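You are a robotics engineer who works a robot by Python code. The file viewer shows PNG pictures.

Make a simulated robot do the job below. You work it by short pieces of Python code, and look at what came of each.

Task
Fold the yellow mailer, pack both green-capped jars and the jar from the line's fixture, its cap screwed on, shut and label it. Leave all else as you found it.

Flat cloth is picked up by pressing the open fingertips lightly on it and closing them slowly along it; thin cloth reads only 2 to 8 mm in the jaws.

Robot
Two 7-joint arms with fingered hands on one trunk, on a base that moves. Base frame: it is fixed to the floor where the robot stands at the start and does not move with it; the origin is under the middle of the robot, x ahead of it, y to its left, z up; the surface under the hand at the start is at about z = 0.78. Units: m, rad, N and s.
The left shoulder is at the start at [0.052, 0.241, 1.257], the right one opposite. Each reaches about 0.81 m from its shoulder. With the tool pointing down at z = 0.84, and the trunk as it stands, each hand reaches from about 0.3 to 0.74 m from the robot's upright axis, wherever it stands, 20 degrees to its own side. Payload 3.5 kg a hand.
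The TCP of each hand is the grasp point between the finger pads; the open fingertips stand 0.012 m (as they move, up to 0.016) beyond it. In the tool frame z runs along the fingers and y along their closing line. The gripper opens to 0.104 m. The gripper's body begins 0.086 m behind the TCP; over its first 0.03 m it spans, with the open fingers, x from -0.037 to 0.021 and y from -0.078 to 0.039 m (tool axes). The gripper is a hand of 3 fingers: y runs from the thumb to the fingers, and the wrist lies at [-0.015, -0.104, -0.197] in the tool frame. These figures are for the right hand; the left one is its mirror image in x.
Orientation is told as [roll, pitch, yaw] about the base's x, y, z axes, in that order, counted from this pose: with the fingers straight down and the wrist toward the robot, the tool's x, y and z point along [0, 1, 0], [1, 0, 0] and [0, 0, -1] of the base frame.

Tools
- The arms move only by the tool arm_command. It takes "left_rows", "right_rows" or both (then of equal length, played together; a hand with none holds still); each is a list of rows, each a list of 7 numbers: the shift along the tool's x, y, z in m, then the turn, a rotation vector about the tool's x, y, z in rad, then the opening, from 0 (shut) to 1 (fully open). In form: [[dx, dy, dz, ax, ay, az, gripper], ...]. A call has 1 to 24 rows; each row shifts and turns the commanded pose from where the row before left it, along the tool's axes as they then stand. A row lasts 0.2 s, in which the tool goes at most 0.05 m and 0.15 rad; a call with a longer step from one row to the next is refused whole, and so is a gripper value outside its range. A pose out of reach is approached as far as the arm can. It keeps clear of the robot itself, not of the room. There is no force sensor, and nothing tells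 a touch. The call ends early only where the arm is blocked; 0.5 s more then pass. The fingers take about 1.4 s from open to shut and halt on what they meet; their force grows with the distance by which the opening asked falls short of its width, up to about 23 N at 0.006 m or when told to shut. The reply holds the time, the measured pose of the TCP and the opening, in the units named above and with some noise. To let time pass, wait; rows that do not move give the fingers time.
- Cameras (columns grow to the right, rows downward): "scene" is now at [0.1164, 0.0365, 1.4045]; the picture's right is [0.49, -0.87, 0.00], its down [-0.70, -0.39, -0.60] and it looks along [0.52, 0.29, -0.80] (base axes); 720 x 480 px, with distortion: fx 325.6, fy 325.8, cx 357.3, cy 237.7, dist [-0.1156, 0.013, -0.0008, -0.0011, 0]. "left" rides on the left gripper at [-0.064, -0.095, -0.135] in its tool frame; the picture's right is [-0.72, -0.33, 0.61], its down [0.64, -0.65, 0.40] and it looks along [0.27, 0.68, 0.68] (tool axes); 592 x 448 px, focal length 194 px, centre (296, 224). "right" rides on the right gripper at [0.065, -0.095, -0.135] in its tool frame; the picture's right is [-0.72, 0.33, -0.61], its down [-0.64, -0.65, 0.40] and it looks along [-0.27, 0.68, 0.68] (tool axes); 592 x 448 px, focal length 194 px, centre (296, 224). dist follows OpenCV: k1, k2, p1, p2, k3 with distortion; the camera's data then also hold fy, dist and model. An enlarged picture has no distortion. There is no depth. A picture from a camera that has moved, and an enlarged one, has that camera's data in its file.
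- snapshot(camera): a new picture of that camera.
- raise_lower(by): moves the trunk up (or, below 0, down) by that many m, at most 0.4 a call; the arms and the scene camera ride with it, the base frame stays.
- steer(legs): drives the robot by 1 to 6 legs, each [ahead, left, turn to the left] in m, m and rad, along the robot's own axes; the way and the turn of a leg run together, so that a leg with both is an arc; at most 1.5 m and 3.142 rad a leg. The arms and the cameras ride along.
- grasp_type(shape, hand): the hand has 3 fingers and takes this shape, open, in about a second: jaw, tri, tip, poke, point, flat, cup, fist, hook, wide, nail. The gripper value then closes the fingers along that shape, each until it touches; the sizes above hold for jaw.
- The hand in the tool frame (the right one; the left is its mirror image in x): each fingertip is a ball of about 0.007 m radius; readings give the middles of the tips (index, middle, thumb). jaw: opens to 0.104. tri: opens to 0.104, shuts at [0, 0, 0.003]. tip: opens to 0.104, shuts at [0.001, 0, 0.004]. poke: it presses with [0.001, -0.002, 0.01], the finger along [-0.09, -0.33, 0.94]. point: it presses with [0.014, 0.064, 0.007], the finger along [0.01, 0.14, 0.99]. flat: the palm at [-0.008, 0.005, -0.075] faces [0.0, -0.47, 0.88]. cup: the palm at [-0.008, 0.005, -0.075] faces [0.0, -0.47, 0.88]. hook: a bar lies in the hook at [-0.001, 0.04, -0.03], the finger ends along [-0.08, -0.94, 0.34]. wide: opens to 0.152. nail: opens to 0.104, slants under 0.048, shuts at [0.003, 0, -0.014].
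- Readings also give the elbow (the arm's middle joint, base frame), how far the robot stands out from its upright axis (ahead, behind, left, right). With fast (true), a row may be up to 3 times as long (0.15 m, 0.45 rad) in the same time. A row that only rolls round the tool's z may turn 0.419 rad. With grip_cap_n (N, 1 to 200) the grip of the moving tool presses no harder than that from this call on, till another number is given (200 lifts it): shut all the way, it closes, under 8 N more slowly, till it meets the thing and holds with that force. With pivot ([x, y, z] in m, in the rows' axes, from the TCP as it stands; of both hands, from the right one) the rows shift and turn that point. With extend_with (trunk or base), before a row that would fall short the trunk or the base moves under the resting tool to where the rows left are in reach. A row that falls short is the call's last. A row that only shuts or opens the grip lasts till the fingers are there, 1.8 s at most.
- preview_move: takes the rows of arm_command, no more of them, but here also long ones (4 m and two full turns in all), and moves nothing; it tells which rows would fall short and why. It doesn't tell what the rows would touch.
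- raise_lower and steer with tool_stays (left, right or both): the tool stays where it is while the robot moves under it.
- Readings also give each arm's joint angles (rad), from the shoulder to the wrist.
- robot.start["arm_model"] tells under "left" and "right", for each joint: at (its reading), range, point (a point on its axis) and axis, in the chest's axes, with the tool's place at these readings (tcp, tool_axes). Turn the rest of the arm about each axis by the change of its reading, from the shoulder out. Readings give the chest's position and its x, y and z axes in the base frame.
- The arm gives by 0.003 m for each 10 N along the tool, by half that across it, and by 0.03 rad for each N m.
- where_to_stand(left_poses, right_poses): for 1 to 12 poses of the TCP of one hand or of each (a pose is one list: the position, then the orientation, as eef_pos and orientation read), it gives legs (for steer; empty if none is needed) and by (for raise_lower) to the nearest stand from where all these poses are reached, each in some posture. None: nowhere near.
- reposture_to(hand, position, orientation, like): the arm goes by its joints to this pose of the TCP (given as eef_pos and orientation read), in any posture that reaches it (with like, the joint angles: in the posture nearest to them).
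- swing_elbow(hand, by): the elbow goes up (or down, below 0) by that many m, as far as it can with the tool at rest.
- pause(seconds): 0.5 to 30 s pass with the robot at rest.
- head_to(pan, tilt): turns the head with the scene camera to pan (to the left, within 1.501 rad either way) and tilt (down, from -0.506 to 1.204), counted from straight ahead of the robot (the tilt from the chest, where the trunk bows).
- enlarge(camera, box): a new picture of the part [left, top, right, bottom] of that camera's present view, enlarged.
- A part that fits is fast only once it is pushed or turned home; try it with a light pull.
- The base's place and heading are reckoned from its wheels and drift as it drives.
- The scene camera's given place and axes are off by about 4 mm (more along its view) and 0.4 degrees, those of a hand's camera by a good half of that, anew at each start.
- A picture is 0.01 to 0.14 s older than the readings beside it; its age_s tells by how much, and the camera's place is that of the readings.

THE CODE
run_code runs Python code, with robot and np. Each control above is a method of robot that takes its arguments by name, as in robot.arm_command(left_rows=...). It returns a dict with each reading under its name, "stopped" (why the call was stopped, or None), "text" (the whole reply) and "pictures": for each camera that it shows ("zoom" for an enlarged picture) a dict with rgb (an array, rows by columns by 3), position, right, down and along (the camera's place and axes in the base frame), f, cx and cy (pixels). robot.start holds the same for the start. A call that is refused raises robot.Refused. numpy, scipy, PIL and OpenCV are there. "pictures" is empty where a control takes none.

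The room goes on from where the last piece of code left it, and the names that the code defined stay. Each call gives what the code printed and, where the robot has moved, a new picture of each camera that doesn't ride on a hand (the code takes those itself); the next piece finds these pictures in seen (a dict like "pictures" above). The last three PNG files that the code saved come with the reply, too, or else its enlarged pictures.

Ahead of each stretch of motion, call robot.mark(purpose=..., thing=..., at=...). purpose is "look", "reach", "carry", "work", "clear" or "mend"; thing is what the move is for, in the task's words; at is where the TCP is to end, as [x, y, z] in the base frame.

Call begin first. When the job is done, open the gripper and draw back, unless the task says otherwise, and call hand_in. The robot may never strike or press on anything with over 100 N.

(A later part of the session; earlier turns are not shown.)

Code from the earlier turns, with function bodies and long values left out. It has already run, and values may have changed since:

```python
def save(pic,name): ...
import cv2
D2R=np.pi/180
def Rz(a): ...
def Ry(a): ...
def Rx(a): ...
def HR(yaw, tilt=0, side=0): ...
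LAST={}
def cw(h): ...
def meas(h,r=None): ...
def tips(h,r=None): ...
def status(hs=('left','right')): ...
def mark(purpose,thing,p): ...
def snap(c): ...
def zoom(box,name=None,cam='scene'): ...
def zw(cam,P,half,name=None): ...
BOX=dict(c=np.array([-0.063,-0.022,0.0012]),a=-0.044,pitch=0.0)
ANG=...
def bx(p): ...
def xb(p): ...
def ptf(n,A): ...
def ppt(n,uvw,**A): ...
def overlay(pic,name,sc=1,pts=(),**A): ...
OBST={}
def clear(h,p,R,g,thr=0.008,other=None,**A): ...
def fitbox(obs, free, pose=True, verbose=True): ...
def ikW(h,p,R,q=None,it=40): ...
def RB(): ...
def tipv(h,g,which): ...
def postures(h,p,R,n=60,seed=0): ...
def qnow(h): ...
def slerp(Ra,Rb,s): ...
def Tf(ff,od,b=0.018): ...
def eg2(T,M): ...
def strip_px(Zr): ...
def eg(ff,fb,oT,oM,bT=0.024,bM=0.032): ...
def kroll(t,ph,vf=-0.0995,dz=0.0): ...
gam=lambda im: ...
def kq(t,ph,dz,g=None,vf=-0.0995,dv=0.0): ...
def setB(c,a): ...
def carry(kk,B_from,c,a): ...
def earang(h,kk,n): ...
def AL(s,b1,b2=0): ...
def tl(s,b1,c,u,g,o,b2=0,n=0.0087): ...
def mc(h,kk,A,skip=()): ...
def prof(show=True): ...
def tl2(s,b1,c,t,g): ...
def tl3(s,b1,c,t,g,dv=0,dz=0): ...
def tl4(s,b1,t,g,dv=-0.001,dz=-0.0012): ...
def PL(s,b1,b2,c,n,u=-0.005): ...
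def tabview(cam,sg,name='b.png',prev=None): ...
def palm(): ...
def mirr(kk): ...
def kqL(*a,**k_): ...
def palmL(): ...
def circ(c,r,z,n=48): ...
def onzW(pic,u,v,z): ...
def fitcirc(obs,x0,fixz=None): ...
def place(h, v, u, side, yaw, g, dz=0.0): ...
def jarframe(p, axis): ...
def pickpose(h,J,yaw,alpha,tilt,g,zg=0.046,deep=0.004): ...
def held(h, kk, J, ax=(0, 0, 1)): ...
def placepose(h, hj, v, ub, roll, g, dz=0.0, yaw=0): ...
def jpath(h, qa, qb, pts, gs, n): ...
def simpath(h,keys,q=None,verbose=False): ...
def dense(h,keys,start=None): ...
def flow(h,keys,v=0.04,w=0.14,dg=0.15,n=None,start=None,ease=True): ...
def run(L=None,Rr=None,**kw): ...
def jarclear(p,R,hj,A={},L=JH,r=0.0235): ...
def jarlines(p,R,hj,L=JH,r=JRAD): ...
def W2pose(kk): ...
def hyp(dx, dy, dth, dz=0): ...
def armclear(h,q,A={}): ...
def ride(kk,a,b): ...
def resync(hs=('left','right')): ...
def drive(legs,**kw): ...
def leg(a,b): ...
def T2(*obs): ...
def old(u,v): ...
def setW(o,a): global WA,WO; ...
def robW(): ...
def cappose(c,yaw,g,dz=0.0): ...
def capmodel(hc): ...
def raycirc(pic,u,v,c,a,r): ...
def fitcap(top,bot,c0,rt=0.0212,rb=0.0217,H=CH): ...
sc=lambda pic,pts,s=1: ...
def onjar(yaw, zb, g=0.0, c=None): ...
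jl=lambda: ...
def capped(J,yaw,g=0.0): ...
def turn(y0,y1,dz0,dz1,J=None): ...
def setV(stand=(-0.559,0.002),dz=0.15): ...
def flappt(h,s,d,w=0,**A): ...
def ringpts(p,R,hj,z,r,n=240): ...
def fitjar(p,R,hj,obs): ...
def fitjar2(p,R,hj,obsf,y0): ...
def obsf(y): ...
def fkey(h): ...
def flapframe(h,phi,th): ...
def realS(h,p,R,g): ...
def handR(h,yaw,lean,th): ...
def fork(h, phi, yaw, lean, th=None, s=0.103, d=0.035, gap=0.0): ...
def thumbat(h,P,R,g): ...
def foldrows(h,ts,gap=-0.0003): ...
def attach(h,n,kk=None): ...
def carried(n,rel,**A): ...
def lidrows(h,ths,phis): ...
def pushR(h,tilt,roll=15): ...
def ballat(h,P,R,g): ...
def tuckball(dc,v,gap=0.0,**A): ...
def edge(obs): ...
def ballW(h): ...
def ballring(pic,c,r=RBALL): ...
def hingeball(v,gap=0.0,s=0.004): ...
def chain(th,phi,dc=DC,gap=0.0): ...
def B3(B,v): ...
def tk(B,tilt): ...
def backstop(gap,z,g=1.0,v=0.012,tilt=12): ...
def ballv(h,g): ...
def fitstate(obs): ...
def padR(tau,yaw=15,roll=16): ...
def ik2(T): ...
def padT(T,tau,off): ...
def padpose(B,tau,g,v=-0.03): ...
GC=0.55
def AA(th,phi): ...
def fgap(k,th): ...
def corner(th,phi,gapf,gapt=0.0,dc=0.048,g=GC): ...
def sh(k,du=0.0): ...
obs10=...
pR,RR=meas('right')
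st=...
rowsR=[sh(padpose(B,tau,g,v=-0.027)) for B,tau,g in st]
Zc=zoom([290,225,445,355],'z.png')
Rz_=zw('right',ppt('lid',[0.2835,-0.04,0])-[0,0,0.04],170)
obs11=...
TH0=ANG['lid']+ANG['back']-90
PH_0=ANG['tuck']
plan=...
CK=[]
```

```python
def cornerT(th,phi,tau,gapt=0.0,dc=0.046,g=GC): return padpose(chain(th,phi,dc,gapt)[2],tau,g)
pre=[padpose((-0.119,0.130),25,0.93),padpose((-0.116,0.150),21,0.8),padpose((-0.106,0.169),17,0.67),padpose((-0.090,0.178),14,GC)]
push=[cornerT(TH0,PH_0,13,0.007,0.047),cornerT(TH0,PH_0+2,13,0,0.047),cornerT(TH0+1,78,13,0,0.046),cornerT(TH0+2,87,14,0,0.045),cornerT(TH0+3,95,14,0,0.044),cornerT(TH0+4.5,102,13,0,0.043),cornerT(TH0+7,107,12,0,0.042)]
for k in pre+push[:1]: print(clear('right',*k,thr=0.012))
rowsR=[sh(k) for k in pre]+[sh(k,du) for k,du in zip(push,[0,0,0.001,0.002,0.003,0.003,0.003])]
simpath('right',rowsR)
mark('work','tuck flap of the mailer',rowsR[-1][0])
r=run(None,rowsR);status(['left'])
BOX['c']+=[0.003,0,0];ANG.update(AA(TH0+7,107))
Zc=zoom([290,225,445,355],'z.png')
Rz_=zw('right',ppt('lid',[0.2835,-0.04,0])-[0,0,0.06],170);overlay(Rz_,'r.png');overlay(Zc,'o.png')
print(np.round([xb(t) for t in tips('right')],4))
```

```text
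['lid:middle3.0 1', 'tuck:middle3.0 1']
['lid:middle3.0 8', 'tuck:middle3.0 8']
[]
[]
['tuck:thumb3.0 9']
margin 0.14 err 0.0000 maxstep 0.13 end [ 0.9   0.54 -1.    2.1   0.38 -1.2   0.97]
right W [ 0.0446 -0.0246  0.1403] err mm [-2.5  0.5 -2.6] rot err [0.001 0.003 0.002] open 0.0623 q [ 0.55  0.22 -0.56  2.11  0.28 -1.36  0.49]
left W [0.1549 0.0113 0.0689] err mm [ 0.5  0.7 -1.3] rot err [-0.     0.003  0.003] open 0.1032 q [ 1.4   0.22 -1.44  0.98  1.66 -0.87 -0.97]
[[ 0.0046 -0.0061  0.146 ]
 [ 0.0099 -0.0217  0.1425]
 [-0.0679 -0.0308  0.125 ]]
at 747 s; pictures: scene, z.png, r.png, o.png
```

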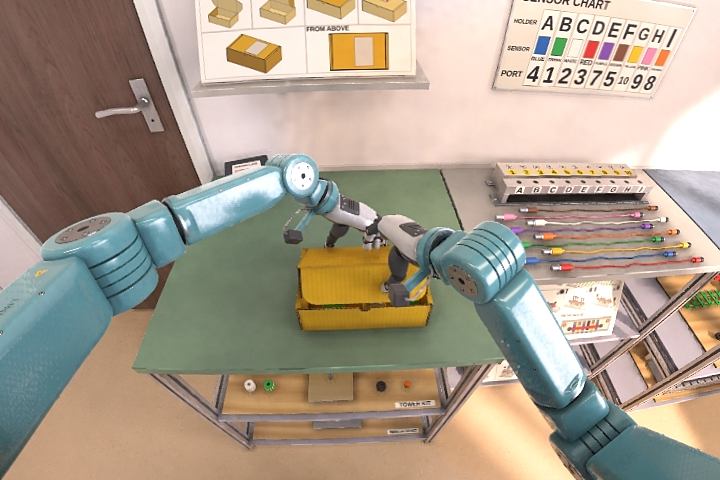

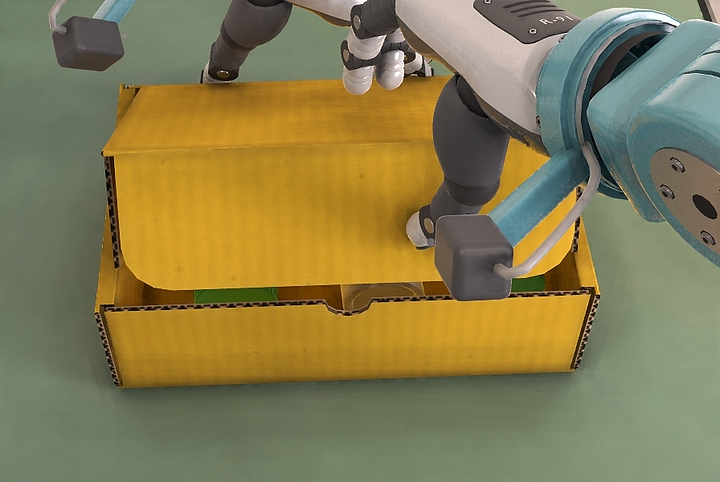

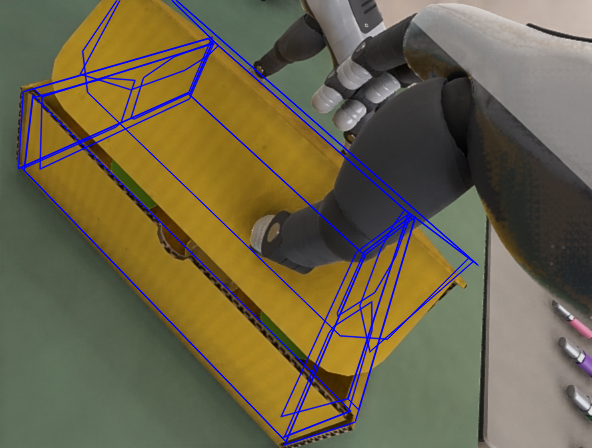

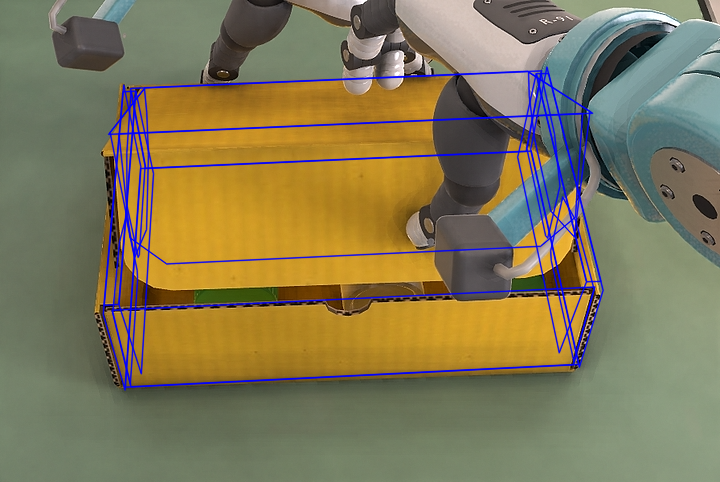

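```python
obs12=[(Zc,121,86,'sideL',(0.073,0.191)),(Zc,95,313,'sideL',(-0.073,0.191)),(Zc,119,387,'base',(-0.0715,0.118)),(Zc,574,371,'base',(-0.0715,-0.118)),(Zc,593,291,'front',(-0.144,-0.115)),
(Zc,101,309,'front',(-0.144,0.115)),(Zc,102,154,'lid',(0.2835,0.107)),(Zc,141,87,'lid',(0.1445,0.107)),
(Zc,165,290,'tuck',(0.352,0.087)),(Rz_,62,100,'tuck',(0.352,0.087)),(Rz_,322,366,'tuck',(0.352,-0.087)),(Rz_,466,286,'lid',(0.2835,-0.107)),(Rz_,350,425,'front',(-0.144,-0.115)),(Rz_,28,92,'front',(-0.144,0.115))]
fitstate(obs12);overlay(Zc,'o.png');overlay(Rz_,'r.png');H2=xb(ppt('lid',[0.1445,0,0]))[[0,2]]
print(np.round([xb(t) for t in tips('right')],4),np.round([xb(t) for t in tips('left')],4),fgap(meas('right')+(0.58,),ANG['lid']+ANG['back']-90))
```

```text
c [0.0696 0.0004 0.0012] a 2.5 deg {'front': np.float64(90.5), 'back': np.float64(91.4), 'lid': np.float64(52.3), 'tuck': np.float64(98.9)} res mm [0.8 1.3 0.4 0.5 1.6 2.6 1.  1.6 2.2 0.8 1.6 2.  4.5 0.6]
theta 53.7 ballR [-0.0642 -0.0321  0.1211] H [0.0697 0.     0.073 ] C [-0.0424  0.      0.1552] E [-0.072   0.      0.0725] tip [-0.0739  0.      0.0944]
ball in tuck frame [ 0.0404 -0.0321 -0.0036] E in tuck frame [ 0.0871 -0.      0.0118]
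[[ 0.0062 -0.0079  0.146 ]
 [ 0.0118 -0.0234  0.1425]
 [-0.066  -0.0336  0.125 ]] [[ 0.0821 -0.0509  0.0627]
 [ 0.0983 -0.0511  0.0662]
 [ 0.0841  0.0664  0.0648]] 0.0122983884884398
at 747 s; pictures: o.png, r.png
```

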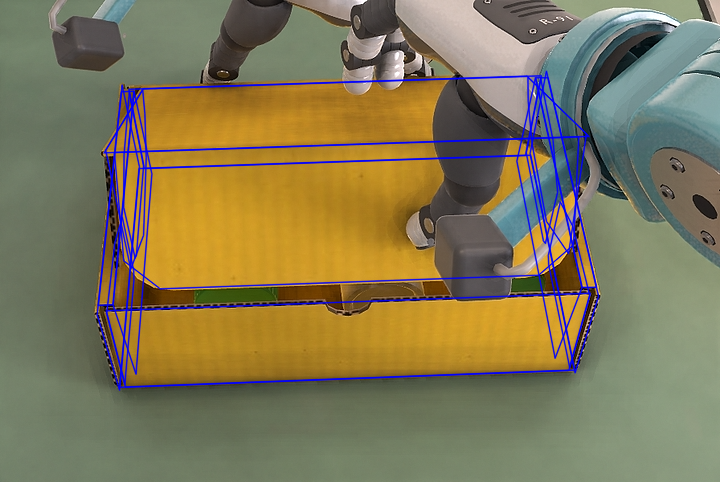

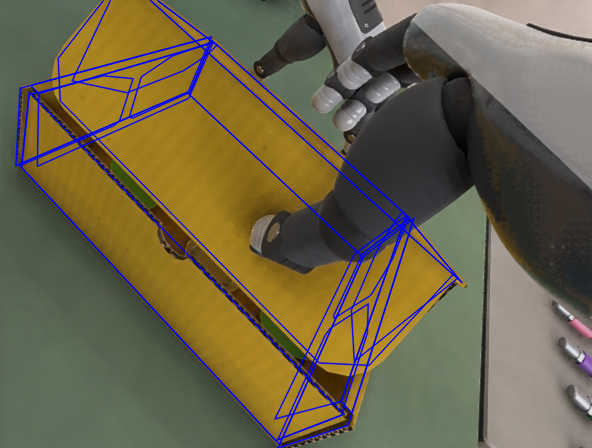

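```python
pM,RM=meas('right');c=cw('right');DERR=c[0]-pM;gM=0.58
thumbM=xb(pM+RM@(tipv('right',gM,'thumb')+[0,0,0.003]));print(thumbM,DERR)
TH1=ANG['lid']+ANG['back']-90;RBALL=0.0025;B1=chain(TH1,ANG['tuck'],0.0404)[2];dB=thumbM[[0,2]]-B1
def cornerM(th,phi,gf,du=0.001):
    B=chain(th,phi,0.0404)[2]+dB+[du,0]
    tau=max(t for t in np.arange(-10,70,0.25) if fgap(padpose(B,t,gM,v=thumbM[1]),th)<gf);k=padpose(B,tau,gM,v=thumbM[1])
    print(round(th),phi,np.round(B,4),tau,'tip',np.round(chain(th,phi)[1],4),clear('right',*k,thr=0.005,other=meas('left')+(1.0,),**AA(th,phi)))
    return (k[0]+DERR,k[1],GC)
rowsR=[cornerM(TH1,105,0.009),cornerM(TH1+0.5,111,0.005),cornerM(TH1+2,112,0.001),cornerM(TH1+5,112,0.0002),cornerM(TH1+8,112,0.0002),cornerM(TH1+11,111,0.0002),cornerM(TH1+13,110,0.0002)]
simpath('right',rowsR)
mark('work','lid of the mailer',rowsR[-1][0])
r=run(None,rowsR[:3]);status(['left'])
ANG.update(AA(TH1+2,112))
Zc=zoom([290,225,445,355],'z.png')
Rz_=zw('right',ppt('lid',[0.2835,-0.04,0])-[0,0,0.06],170);overlay(Rz_,'r.png');overlay(Zc,'o.png')
```

```text
[-0.0601 -0.0325  0.1243] [ 0.0025 -0.0005  0.0026]
54 105 [-0.0554  0.1222] 6.25 tip [-0.0672  0.0914] ['tuck:thumb3.0 -8', 'hands:middle1.5-palm0.0 17']
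54 111 [-0.0518  0.1194] 2.0 tip [-0.0606  0.088 ] ['lid:thumb1.5 1', 'tuck:thumb3.0 -9', 'hands:index1.0-palm0.0 10']
56 112 [-0.0523  0.1159] -0.5 tip [-0.0598  0.0843] ['lid:thumb1.5 -2', 'tuck:thumb3.0 -9', 'hands:index1.0-palm0.0 7']
59 112 [-0.0542  0.1092] 2.0 tip [-0.0602  0.0776] ['lid:thumb1.5 -3', 'tuck:thumb3.0 -8', 'hands:index1.0-palm0.0 11']
62 112 [-0.0557  0.1024] 5.0 tip [-0.0602  0.0708] ['lid:thumb1.5 -3', 'tuck:thumb3.0 -8', 'hands:index1.0-palm0.0 15']
65 111 [-0.0576  0.0956] 8.25 tip [-0.0611  0.064 ] ['lid:thumb1.5 -3', 'tuck:thumb3.0 -8', 'hands:index1.0-palm0.0 20']
67 110 [-0.0589  0.0911] 10.5 tip [-0.0619  0.0595] ['lid:thumb1.5 -2', 'tuck:thumb3.0 -8', 'hands:index1.0-palm0.0 24']
margin 0.47 err 0.0000 maxstep 0.12 end [ 0.78  0.5  -0.95  2.04  0.33 -1.16  0.91]
right W [ 0.0548 -0.0251  0.1262] err mm [-2.7  0.1 -0.7] rot err [ 0.005  0.008 -0.   ] open 0.0584 q [ 0.68  0.21 -0.57  1.94  0.45 -1.48  0.56]
left W [0.1532 0.0113 0.0692] err mm [-1.2  0.7 -1. ] rot err [0.002 0.004 0.005] open 0.1036 q [ 1.4   0.22 -1.44  0.98  1.66 -0.87 -0.97]
at 749 s; pictures: scene, z.png, r.png, o.png
```

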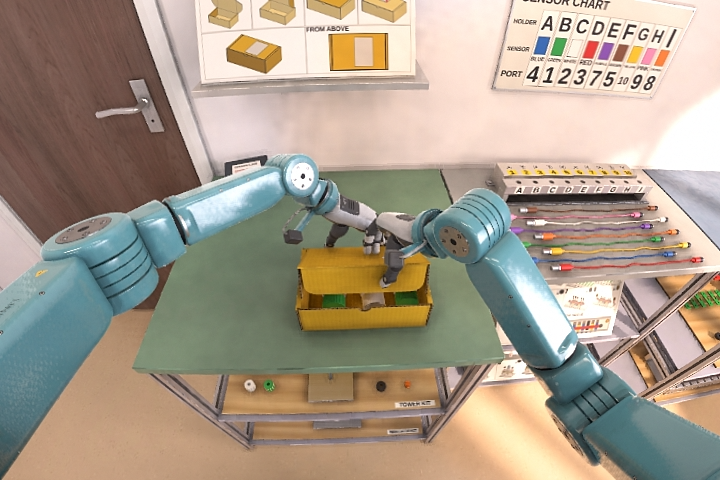

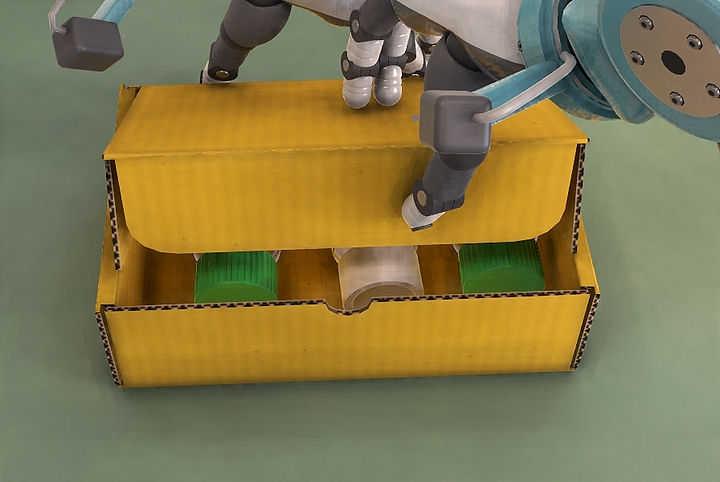

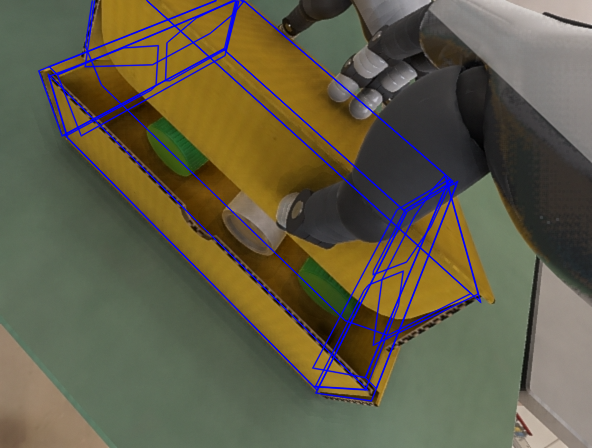

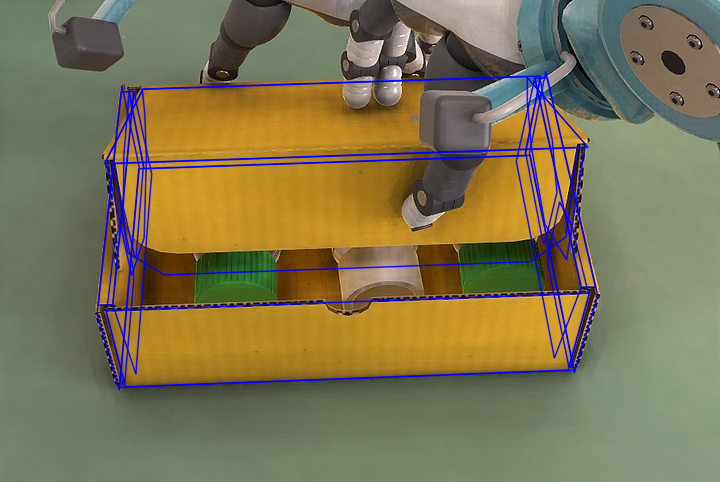

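```python
rowsR=[cornerM(TH1+5,112,0.0002,-0.001),cornerM(TH1+8,112,0.0002,-0.003),cornerM(TH1+11,111,0.0002,-0.004),cornerM(TH1+13.5,110,0.0002,-0.005)]
mark('work','lid of the mailer',rowsR[-1][0])
r=run(None,rowsR);status(['left'])
ANG.update(AA(TH1+13.5,110))
Zc=zoom([290,225,445,355],'z.png')
Rz_=zw('right',ppt('lid',[0.2835,-0.04,0])-[0,0,0.04],170);overlay(Rz_,'r.png');overlay(Zc,'o.png');print(np.round([xb(t) for t in tips('right')],4))
```

```text
59 112 [-0.0562  0.1092] 2.75 tip [-0.0602  0.0776] ['lid:thumb1.5 -1', 'tuck:thumb3.0 -8', 'hands:index1.0-palm0.0 12']
62 112 [-0.0597  0.1024] 6.75 tip [-0.0602  0.0708] ['lid:thumb1.5 2', 'tuck:thumb3.0 -6', 'hands:index1.0-palm0.0 19']
65 111 [-0.0626  0.0956] 10.25 tip [-0.0611  0.064 ] ['lid:middle3.0 2', 'tuck:thumb3.0 -5', 'hands:middle1.0-palm0.0 25']
67 110 [-0.065   0.0899] 13.25 tip [-0.0618  0.0584] ['lid:middle3.0 2', 'tuck:thumb3.0 -4']
right W [ 0.0398 -0.0271  0.1075] err mm [-2.2 -1.2 -1.9] rot err [-0.002  0.009 -0.001] open 0.057 q [ 0.48  0.29 -0.63  2.09  0.22 -1.24  0.55]
left W [0.1533 0.0109 0.0692] err mm [-1.1  0.3 -1. ] rot err [-0.     0.003  0.005] open 0.1031 q [ 1.4   0.22 -1.44  0.98  1.66 -0.87 -0.97]
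[[ 0.0015 -0.0106  0.1137]
 [ 0.0076 -0.0259  0.111 ]
 [-0.0629 -0.0332  0.0938]]
at 750 s; pictures: scene, z.png, r.png, o.png
```

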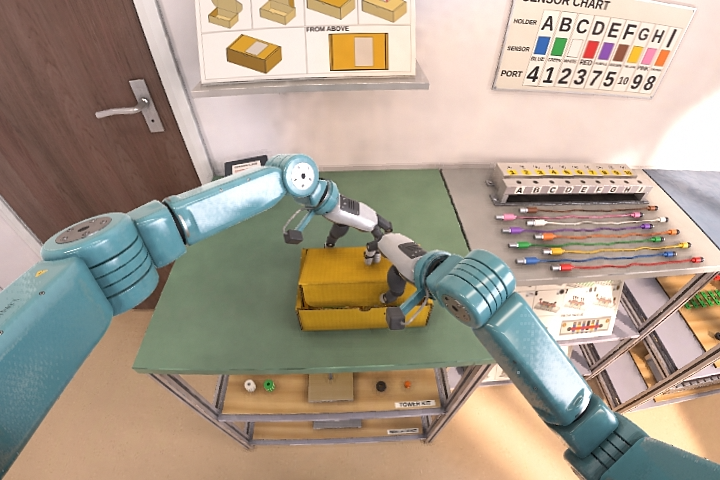

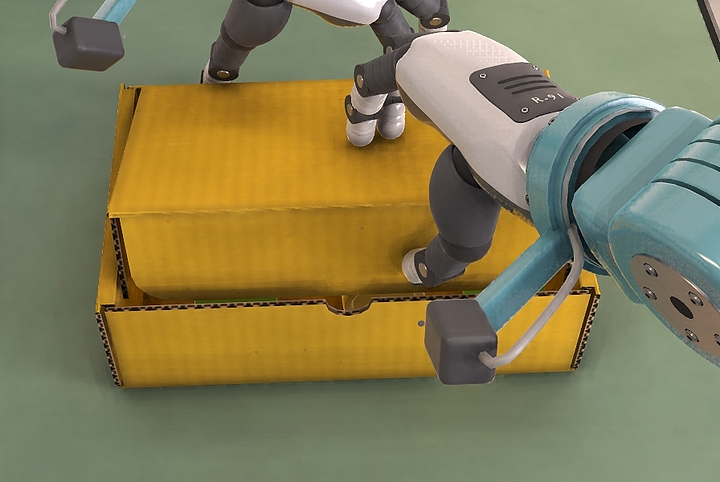

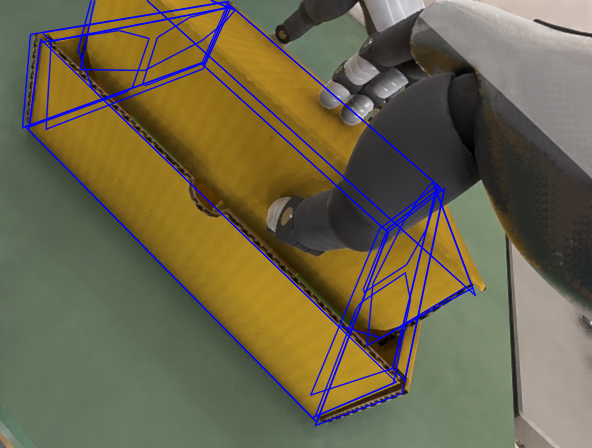

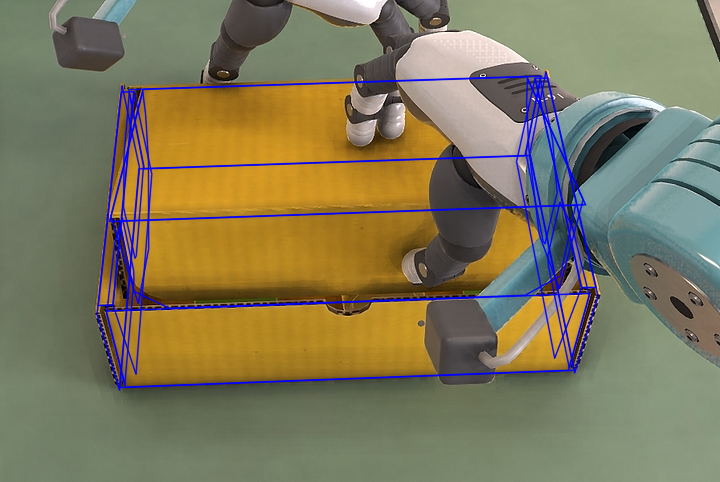

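```python
pM,RM=meas('right');c=cw('right');DERR=c[0]-pM;print(DERR)
fm=pM+RM@tipv('right',0.55,'fingers');R_,t_=ptf('lid',{**ANG,**AA(66.3,110)});fl=(fm-t_)@R_;print('fingers in lid frame',fl-[0.1445,0,0])
def presspose(th,tau,g,extra=0.0):
    R_,t_=ptf('lid',{**ANG,**AA(th,100)});P=R_@(fl+[0,0,extra])+t_;R=padR(tau,15,16-(th-66)*0.45)
    return (P-R@tipv('right',g,'fingers')+DERR,R,g)
st=[(67.5,12,0.62),(69,10,0.72),(71,9,0.82),(74,8,0.9),(78,8,0.9),(82,8,0.9),(86,8,0.9),(89,8,0.9)]
rowsR=[presspose(*x) for x in st]
for x,k in zip(st,rowsR): print(x,np.round(xb(k[0]-DERR+k[1]@tipv('right',k[2],'thumb')),4),round(1000*fgap((k[0]-DERR,k[1],k[2]),x[0]),1),clear('right',k[0]-DERR,k[1],k[2],thr=0.005,other=meas('left')+(1.0,),**AA(x[0],100)))
simpath('right',rowsR)
mark('work','lid of the mailer',rowsR[-1][0])
r=run(None,rowsR);status(['left'])
ANG.update(AA(89,92))
Zc=zoom([290,225,445,355],'z.png')
Rz_=zw('right',ppt('lid',[0.2835,-0.04,0]),170,'r.png');overlay(Zc,'o.png');print(np.round([xb(t) for t in tips('right')],4))
```

```text
[0.0022 0.0012 0.0019]
fingers in lid frame [ 0.0762 -0.0186 -0.0092]
(67.5, 12, 0.62) [-0.0719 -0.0365  0.0919] -1.7 ['lid:middle3.0 1', 'tuck:thumb3.0 -4']
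(69, 10, 0.72) [-0.0833 -0.0391  0.0906] -1.9 ['lid:middle3.0 1']
(71, 9, 0.82) [-0.0947 -0.0418  0.0878] -2.0 ['lid:middle3.0 1']
(74, 8, 0.9) [-0.1046 -0.044   0.0848] -2.1 ['lid:middle3.0 1']
(78, 8, 0.9) [-0.1066 -0.0441  0.0805] -2.1 ['lid:middle3.0 1']
(82, 8, 0.9) [-0.1083 -0.0442  0.0762] -2.1 ['lid:middle3.0 1']
(86, 8, 0.9) [-0.1096 -0.0442  0.0718] -2.0 ['lid:middle3.0 1']
(89, 8, 0.9) [-0.1104 -0.0442  0.0684] -2.0 ['lid:middle3.0 1']
margin 0.40 err 0.0000 maxstep 0.05 end [ 0.72  0.43 -0.99  2.09  0.19 -1.39  0.86]
right W [ 0.013  -0.0318  0.0823] err mm [-1.3 -0.5  0.2] rot err [ 0.003 -0.004  0.002] open 0.0964 q [ 0.5   0.26 -0.73  2.1   0.09 -1.43  0.57]
left W [0.155  0.0109 0.0686] err mm [ 0.6  0.2 -1.6] rot err [0.002 0.004 0.001] open 0.1031 q [ 1.4   0.22 -1.44  0.98  1.66 -0.87 -0.98]
[[-0.0077 -0.0093  0.0864]
 [-0.0011 -0.0256  0.0872]
 [-0.1091 -0.0439  0.0692]]
at 752 s; pictures: scene, z.png, r.png, o.png
```

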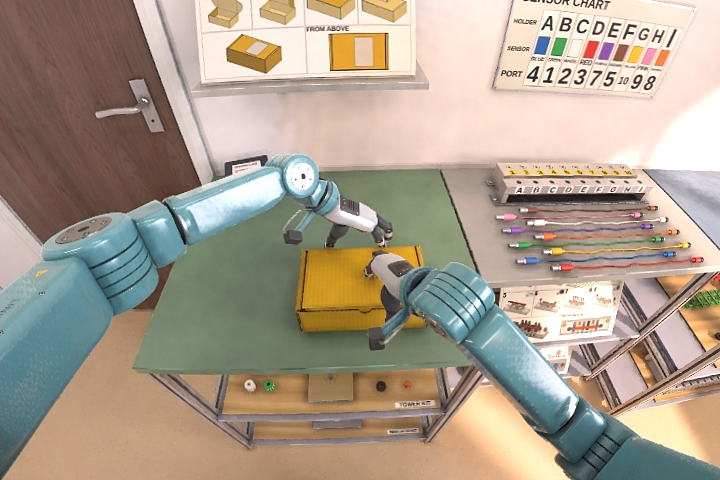

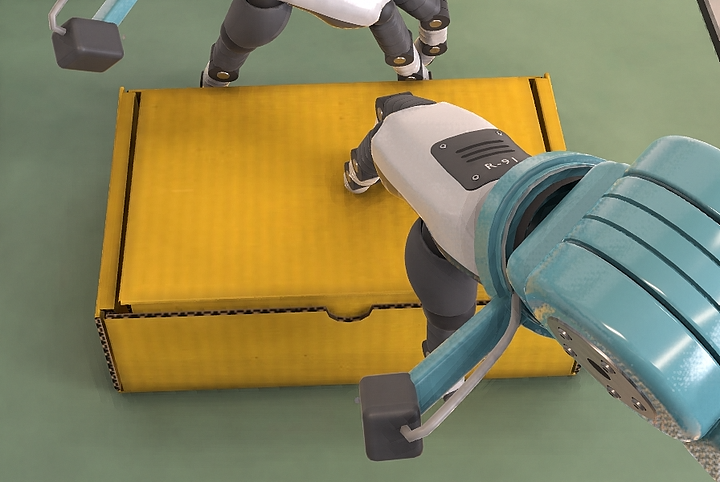

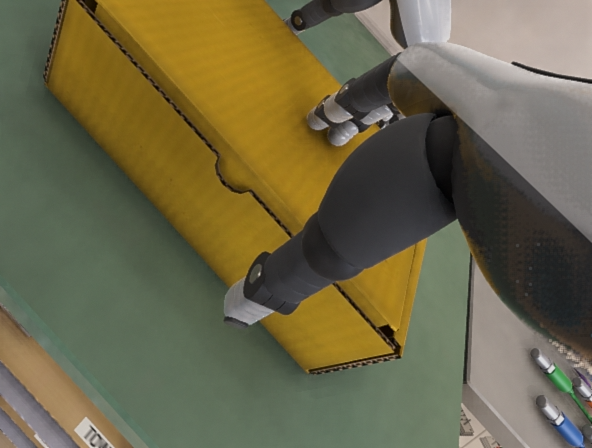

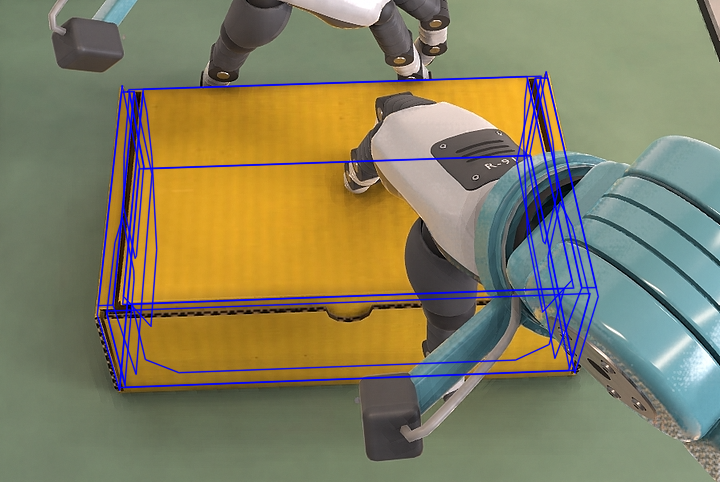

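```python
c=cw('right');rowsR=[(c[0]+[0,0,-dz],c[1],c[2]) for dz in(0.003,0.0055)]
mark('work','lid of the mailer',rowsR[-1][0])
r=run(None,rowsR)
Zc=zoom([290,225,445,355],'z.png')
Rz_=zw('right',ppt('lid',[0.2835,-0.04,0]),170,'r.png');print(np.round([xb(t) for t in tips('right')],4))
Lz=zw('left',ppt('lid',[0.22,0.107,0]),150,'l.png')
```

```text
right W [ 0.0118 -0.0303  0.0762] err mm [-2.5  1.  -0.4] rot err [ 0.006 -0.007  0.001] open 0.093 q [ 0.49  0.26 -0.74  2.09  0.08 -1.41  0.57]
[[-0.0088 -0.0078  0.0806]
 [-0.0065 -0.0254  0.0794]
 [-0.1102 -0.0422  0.0629]]
at 753 s; pictures: scene, z.png, r.png, l.png
```

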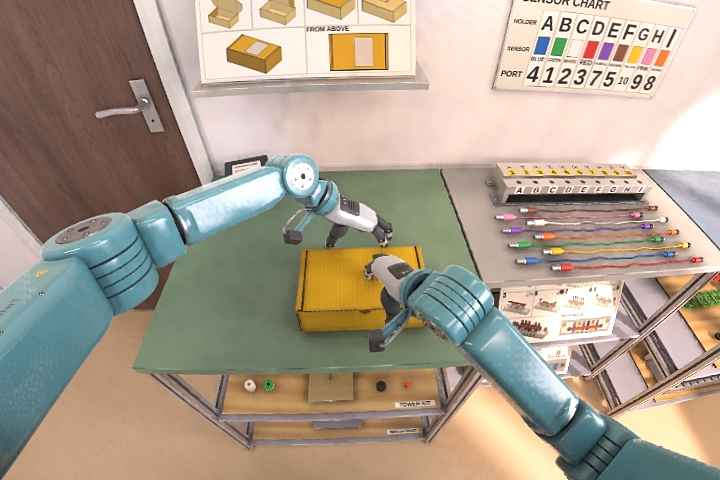

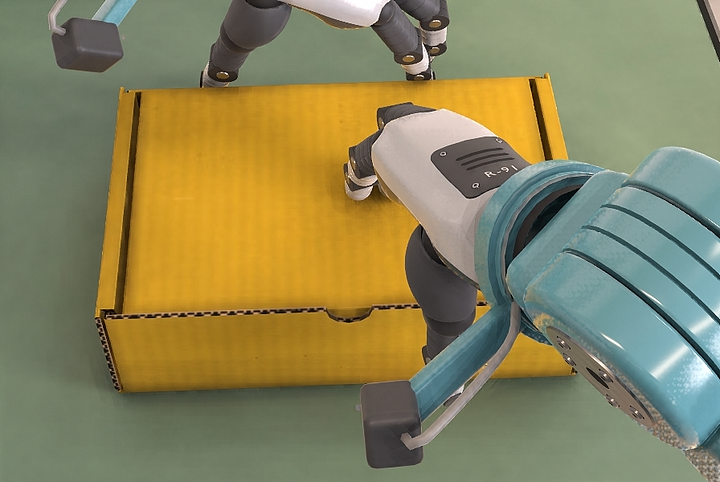

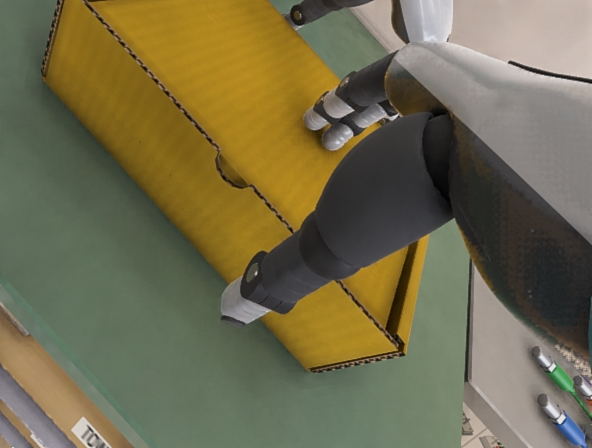

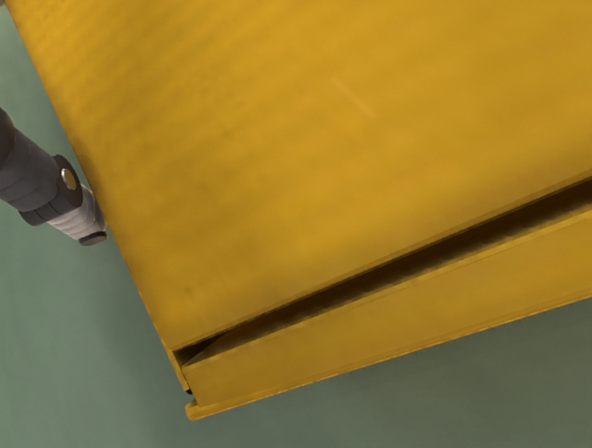

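```python
c=cw('right');rowsR=[(c[0]+[0,0,dz],c[1],c[2]) for dz in(0.004,0.012,0.03)]
mark('clear','lid of the mailer',rowsR[-1][0])
r=run(None,rowsR)
Zc=zoom([290,225,445,355],'z.png')
Rz_=zw('right',ppt('lid',[0.2835,-0.04,0]),150,'r.png')
Zd=zoom([205,140,295,215],'d.png')
```

```text
right W [ 0.0107 -0.0312  0.1053] err mm [-3.6  0.1 -1.3] rot err [0.005 0.004 0.   ] open 0.0941 q [ 0.54  0.24 -0.72  2.14  0.12 -1.52  0.56]
at 754 s; pictures: scene, z.png, r.png, d.png
```

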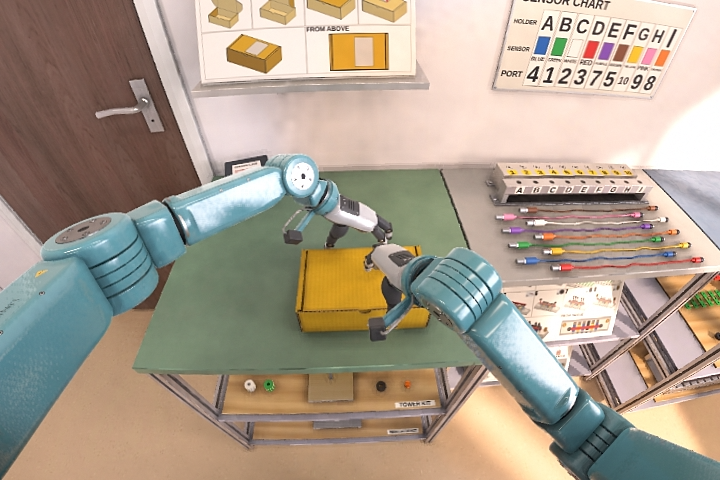

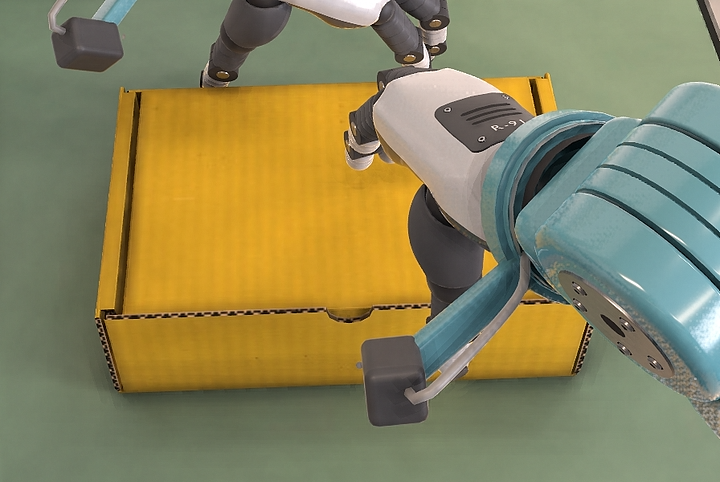

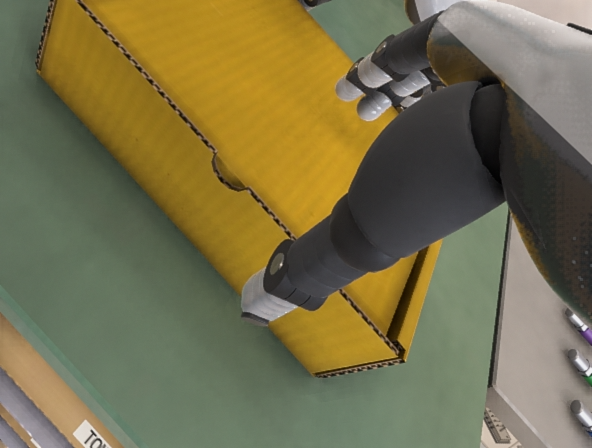

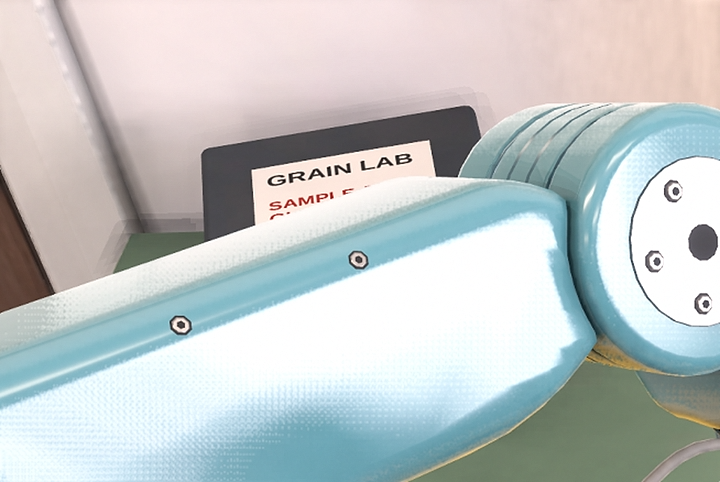

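```python
S=snap('scene')
for nm,u,v,z in[('base FL',230,206,0),('base FR',275,198,0),('lab BL',231,164,0.08),('lab BR',260,161,0.08),('lab FR',264,184,0.08),('lab FL',234,189,0.08)]: print(nm,np.round(onzW(S,u,v,z),3))
Rf=snap('right');save(Rf,'r.png')
Zp=zoom([215,20,405,85],'p.png');Zp2=zoom([322,25,397,77],'p2.png')
print(LAST['stands out'],LAST['chest position'],robW())
for n in ('LAB','DISP','lab','disp','LABEL'):
    if n in globals(): print(n,globals()[n])
```

```text
base FL [0.36  0.359 0.   ]
base FR [0.392 0.241 0.   ]
lab BL [0.442 0.358 0.08 ]
lab BR [0.454 0.279 0.08 ]
lab FR [0.348 0.245 0.08 ]
lab FL [0.33  0.317 0.08 ]
[0.639, 0.24, 0.347, 0.362] [0.0669, 0.1185, 1.1845] [-0.457   0.0087 -0.0001]
at 754 s; pictures: r.png, p.png, p2.png
```

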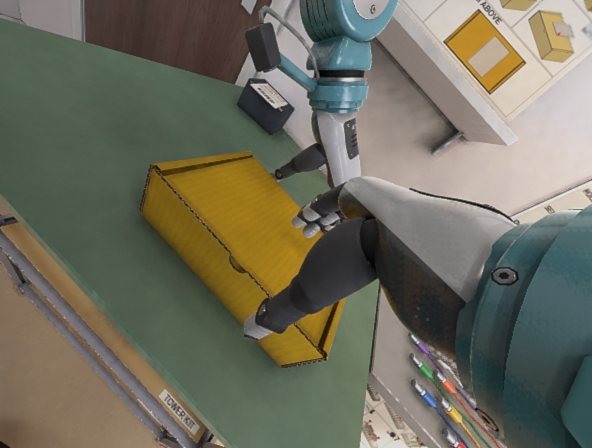

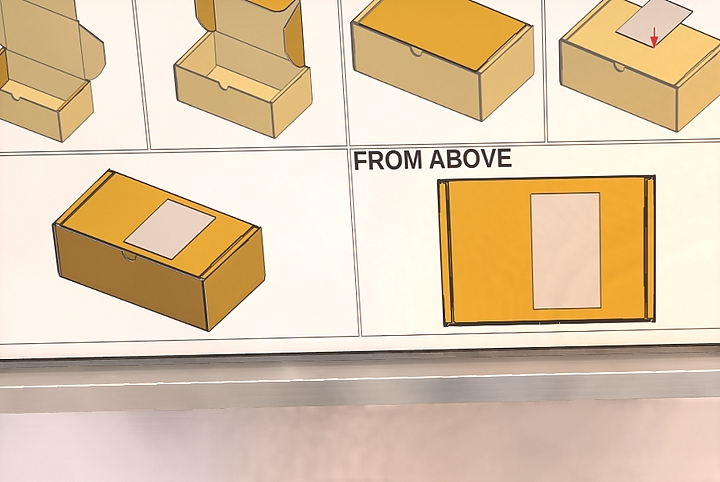

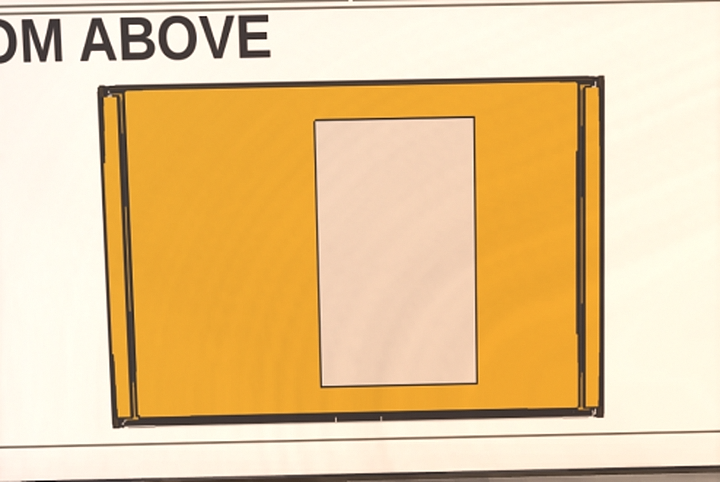

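```python
Hm=cv2.getPerspectiveTransform(np.float32([(98,86),(605,76),(604,416),(113,428)]),np.float32([(0.0735,0.1195),(0.0735,-0.1195),(-0.0735,-0.1195),(-0.0735,0.1195)]))
LT=cv2.perspectiveTransform(np.float32([[(315,121),(475,116),(477,384),(321,387)]]),Hm)[0];print(LT,LT.mean(0))
Rd=zoom([225,70,310,140],'r.png','right')
```

```text
[[ 0.0571  0.0181]
 [ 0.0578 -0.0577]
 [-0.0579 -0.0575]
 [-0.0576  0.0182]] [-0.0002 -0.0197]
at 754 s; pictures: r.png
```

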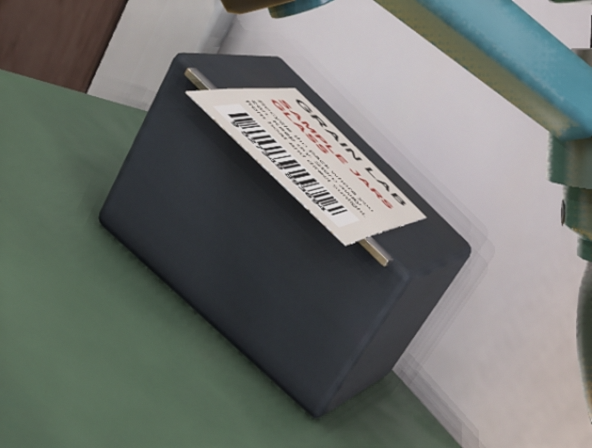

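```python
cs={}
for nm,a,b in[('FL',(234,189),(187,91)),('FR',(264,184),(346,244)),('BR',(260,161),(426,217)),('BL',(231,164),(288,88))]:
    cs[nm],res=T2((S,*a),(Rd,*b));print(nm,cs[nm],res)
for nm,a,b in[('baseFL',(230,206),(99,221)),('baseFR',(275,198),(319,418))]: print(nm,T2((S,*a),(Rd,*b)),onzW(Rd,*b,0))
LF=0.5*(cs['FL']+cs['FR']);dl=0.5*(cs['BL']+cs['BR'])-LF;LH=np.degrees(np.arctan2(dl[1],dl[0]));print(LF,dl,LH)
def labR(head,pitch,up=True):
    # tool z along the heading, pitched down; up: thumb on top
    z=Rz(head*D2R)@np.array([np.cos(pitch*D2R),0,-np.sin(pitch*D2R)]);y=Rz(head*D2R)@np.array([-np.sin(pitch*D2R),0,-np.cos(pitch*D2R)])*(1 if up else -1)
    return np.c_[np.cross(y,z),y,z]
LAST0=dict(LAST)
Pk=LF+0.010*dl/np.linalg.norm(dl);Pp=bx([-0.05,-0.02,0.095])
for dx,dy in((0,0),(0.06,0.0),(0.08,0.03),(0.10,0.05)):
    hyp(dx,dy,0)
    print(dx,dy,'pick',[(float(o[0]),float(o[1]),o[2].tolist()) for o in postures('left',Pk,labR(LH,5),n=40)][:5])
    print('   place',[(float(o[0]),float(o[1]),o[2].tolist()) for o in postures('left',Pp,labR(2.5,15),n=40)][:6])
LAST.update(LAST0);print(qnow('left'))
```

```text
FL [0.3377 0.3222 0.073 ] [0.0009, 0.0009]
FR [0.3576 0.2486 0.0734] [0.0002, 0.0002]
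BR [0.463  0.2822 0.0745] [0.0006, 0.0006]
BL [0.4582 0.3672 0.0683] [0.0015, 0.0015]
baseFL (array([ 0.374 ,  0.3641, -0.0093]), [0.003, 0.003]) [0.3592 0.3492 0.    ]
baseFR (array([0.3934, 0.2388, 0.0007]), [0.0025, 0.0025]) [0.3982 0.2386 0.    ]
[0.3477 0.2854 0.0732] [ 0.1129  0.0393 -0.0018] 19.184910243612464
0 0 pick []
   place [(0.13, 0.12, [0.33, -0.29, -0.82, 1.79, -0.55, -1.64, -2.44]), (0.16, 0.2, [0.76, -0.01, -1.2, 1.79, -0.06, -1.81, -1.92]), (0.24, 0.27, [1.17, 0.06, -1.59, 1.79, 0.37, -1.74, -1.46]), (0.28, 0.24, [1.33, 0.04, -1.74, 1.79, -2.63, 1.67, 1.84]), (0.4, 0.27, [1.78, -0.13, -2.15, 1.79, 0.87, -1.33, -0.91])]
0.06 0.0 pick [(0.21, 0.3, [0.92, -0.11, 0.09, 0.86, -0.47, -0.85, -2.69]), (0.22, 0.59, [1.0, 0.19, -0.62, 0.86, -0.03, -0.93, -2.28]), (0.25, 0.69, [1.11, 0.29, -0.99, 0.86, 0.18, -0.92, -2.08]), (0.28, 0.18, [1.3, 0.35, -1.49, 0.86, -2.69, 0.85, 1.31]), (0.28, 0.75, [1.27, 0.35, -1.42, 0.86, 0.42, -0.86, -1.86])]
   place [(0.12, 0.14, [0.45, -0.1, -1.13, 1.94, -0.4, -1.87, -2.13]), (0.22, 0.1, [1.09, 0.03, -1.63, 1.94, 0.29, -1.9, -1.39]), (0.27, 0.18, [1.28, 0.01, -1.78, 1.94, -2.66, 1.83, 1.95]), (0.35, 0.3, [1.59, -0.1, -2.02, 1.94, 0.74, -1.62, -0.9]), (0.44, 0.1, [1.91, -0.3, -2.24, 1.94, -2.18, 1.32, 2.51])]
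0.08 0.03 pick [(0.19, 0.2, [0.83, -0.2, 0.13, 1.01, -0.55, -0.9, -2.71]), (0.2, 0.57, [0.93, 0.17, -0.62, 1.01, -0.1, -1.03, -2.24]), (0.23, 0.69, [1.05, 0.29, -0.98, 1.01, 0.12, -1.03, -2.02]), (0.27, 0.76, [1.21, 0.35, -1.34, 1.01, 0.31, -0.99, -1.82]), (0.28, 0.13, [1.3, 0.37, -1.53, 1.01, -2.73, 0.96, 1.42])]
   place [(0.12, 0.13, [0.41, -0.18, -1.18, 1.87, -0.47, -1.87, -2.11]), (0.27, 0.15, [1.27, -0.11, -1.8, 1.87, -2.64, 1.86, 2.0]), (0.28, 0.17, [1.32, -0.12, -1.83, 1.87, 0.55, -1.83, -1.1]), (0.39, 0.1, [1.74, -0.3, -2.11, 1.87, 0.91, -1.51, -0.74])]
0.1 0.05 pick [(0.18, 0.13, [0.76, -0.27, 0.14, 1.14, -0.61, -0.94, -2.74]), (0.18, 0.48, [0.81, 0.08, -0.46, 1.14, -0.24, -1.1, -2.32]), (0.22, 0.69, [1.0, 0.29, -0.97, 1.14, 0.07, -1.12, -1.99]), (0.27, 0.78, [1.25, 0.38, -1.46, 1.14, 0.33, -1.07, -1.69]), (0.28, 0.1, [1.3, 0.38, -1.56, 1.14, -2.76, 1.05, 1.5])]
   place [(0.12, 0.13, [0.37, -0.24, -1.22, 1.83, -0.53, -1.88, -2.09]), (0.26, 0.11, [1.25, -0.19, -1.81, 1.83, -2.63, 1.89, 2.03]), (0.27, 0.12, [1.26, -0.2, -1.82, 1.83, 0.52, -1.89, -1.1])]
[ 1.4    0.216 -1.443  0.981  1.663 -0.867 -0.976]
at 754 s; pictures: none, as the robot has not moved
```

```python
ANG.update(AA(91,92));BOX['c']+=[-0.002,0,0]
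OBST.clear()
SKEW=-25
def labpose(P,head,delta,g):
    # label frame (heading, far end down by delta); the hand comes in skewed from the left, thumb on top
    return (np.array(P),Rz(head*D2R)@Ry(delta*D2R)@labR(SKEW,0),g)
ld=dl/np.linalg.norm(dl);kpick=labpose(LF+0.007*ld,LH,0,0.3)
DRV=0.05
kpre=(kpick[0]-0.045*kpick[1][:,2]-[DRV,0,0],kpick[1],0.3)
qa=qnow('left');qb,e,m=ikW('left',kpre[0],kpre[1],np.array([1.27,0.5,-1.42,1.1,0.42,-0.86,-1.86]),it=100);print(np.round(qb,2),e,m)
p0,R0,_=cw('left')
rowsL=[(p0+[0.003,0,0.012],R0,1.0)]
rowsL+=jpath('left',qa,qb,[p0+[0.003,0,0.012],p0+[0.012,0.012,0.055],[0.195,0.11,0.15],[0.235,0.22,0.125],kpre[0]],[1.0,0.6,0.3,0.3],17);rowsL[-1]=kpre
c=cw('right');kW=(np.array([0.06,-0.14,0.16]),RB()@Rx(8*D2R)@HR(90),0.35)
rowsR=flow('right',[(c[0]+[0.005,-0.02,0.035],slerp(c[1],kW[1],0.2),0.8),kW],n=14);rowsR+=[rowsR[-1]]*(len(rowsL)-len(rowsR))
for a,b in zip(rowsL,rowsR): print(np.round(a[0],3),round(a[2],2),clear('left',*a,thr=0.015,other=b),clear('right',*b,thr=0.01))
simpath('left',rowsL);simpath('right',rowsR);o_=run(rowsL,rowsR,preview=True)
LAST0=dict(LAST);hyp(DRV,0,0)
kpl=labpose(bx([-0.0505,-0.0197,0.10]),2.5,14,0)
print([(float(o[0]),float(o[1]),o[2].tolist()) for o in postures('left',kpl[0],kpl[1],n=30)][:6],clear('left',*kpl,thr=0.02))
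print([(float(o[0]),float(o[1]),o[2].tolist()) for o in postures('left',kpick[0],kpick[1],n=30)][:6],clear('left',*kpick,thr=0.03))
LAST.update(LAST0)
```

```text
[ 1.26  0.71 -1.59  1.26  0.38 -0.5  -1.94] 4.57704767343893e-16 0.9773768271108754
[0.157 0.011 0.082] 1.0 ['back:index3.0 8', 'lid:index3.0 8'] []
[0.161 0.014 0.106] 0.93 [] []
[0.165 0.021 0.123] 0.86 [] []
[0.171 0.032 0.132] 0.79 [] []
[0.177 0.05  0.14 ] 0.72 [] []
[0.183 0.071 0.146] 0.65 [] []
[0.19  0.094 0.149] 0.58 [] []
[0.196 0.114 0.15 ] 0.53 [] []
[0.203 0.134 0.148] 0.48 [] []
[0.21  0.153 0.145] 0.42 [] []
[0.218 0.173 0.14 ] 0.37 [] []
[0.225 0.192 0.135] 0.32 [] []
[0.232 0.21  0.129] 0.3 [] []
[0.238 0.228 0.122] 0.3 [] []
[0.244 0.245 0.113] 0.3 [] []
[0.249 0.261 0.101] 0.3 [] []
[0.254 0.277 0.088] 0.3 [] []
[0.259 0.292 0.073] 0.3 [] []
margin 0.60 err 0.0000 maxstep 0.13 end [ 1.26  0.71 -1.58  1.26  0.38 -0.5  -1.95]
margin 0.36 err 0.0000 maxstep 0.18 end [ 1.21  0.69 -0.97  1.46  1.81 -1.34 -1.01]
18 rows; every row is in reach
[(0.15, 0.34, [0.65, 0.26, -1.22, 2.17, 0.07, -1.58, -2.15]), (0.21, 0.34, [1.03, 0.33, -1.55, 2.17, 0.24, -1.51, -1.76]), (0.33, 0.12, [1.5, 0.24, -1.98, 2.17, -2.74, 1.36, 1.86]), (0.42, 0.3, [1.83, 0.04, -2.27, 2.17, 0.47, -1.18, -0.89])] ['front:index1.5 -2', 'lid:index1.5 1', 'tuck:index1.5 1']
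[(0.19, 0.3, [0.85, -0.03, 0.26, 0.95, 0.15, -0.76, 2.7]), (0.22, 0.15, [0.94, 0.4, -0.7, 0.95, 0.5, -0.6, -2.85]), (0.24, 0.29, [1.04, 0.48, -0.99, 0.95, -2.58, 0.53, 0.5]), (0.25, 0.47, [1.1, 0.51, -1.14, 0.95, 0.59, -0.49, -2.53]), (0.27, 0.33, [1.19, 0.53, -1.35, 0.95, -2.53, 0.44, 0.77]), (0.29, 0.79, [1.28, 0.54, -1.54, 0.95, 0.61, -0.4, -2.21])] ['table:index1.0 21']
at 754 s; pictures: scene
```

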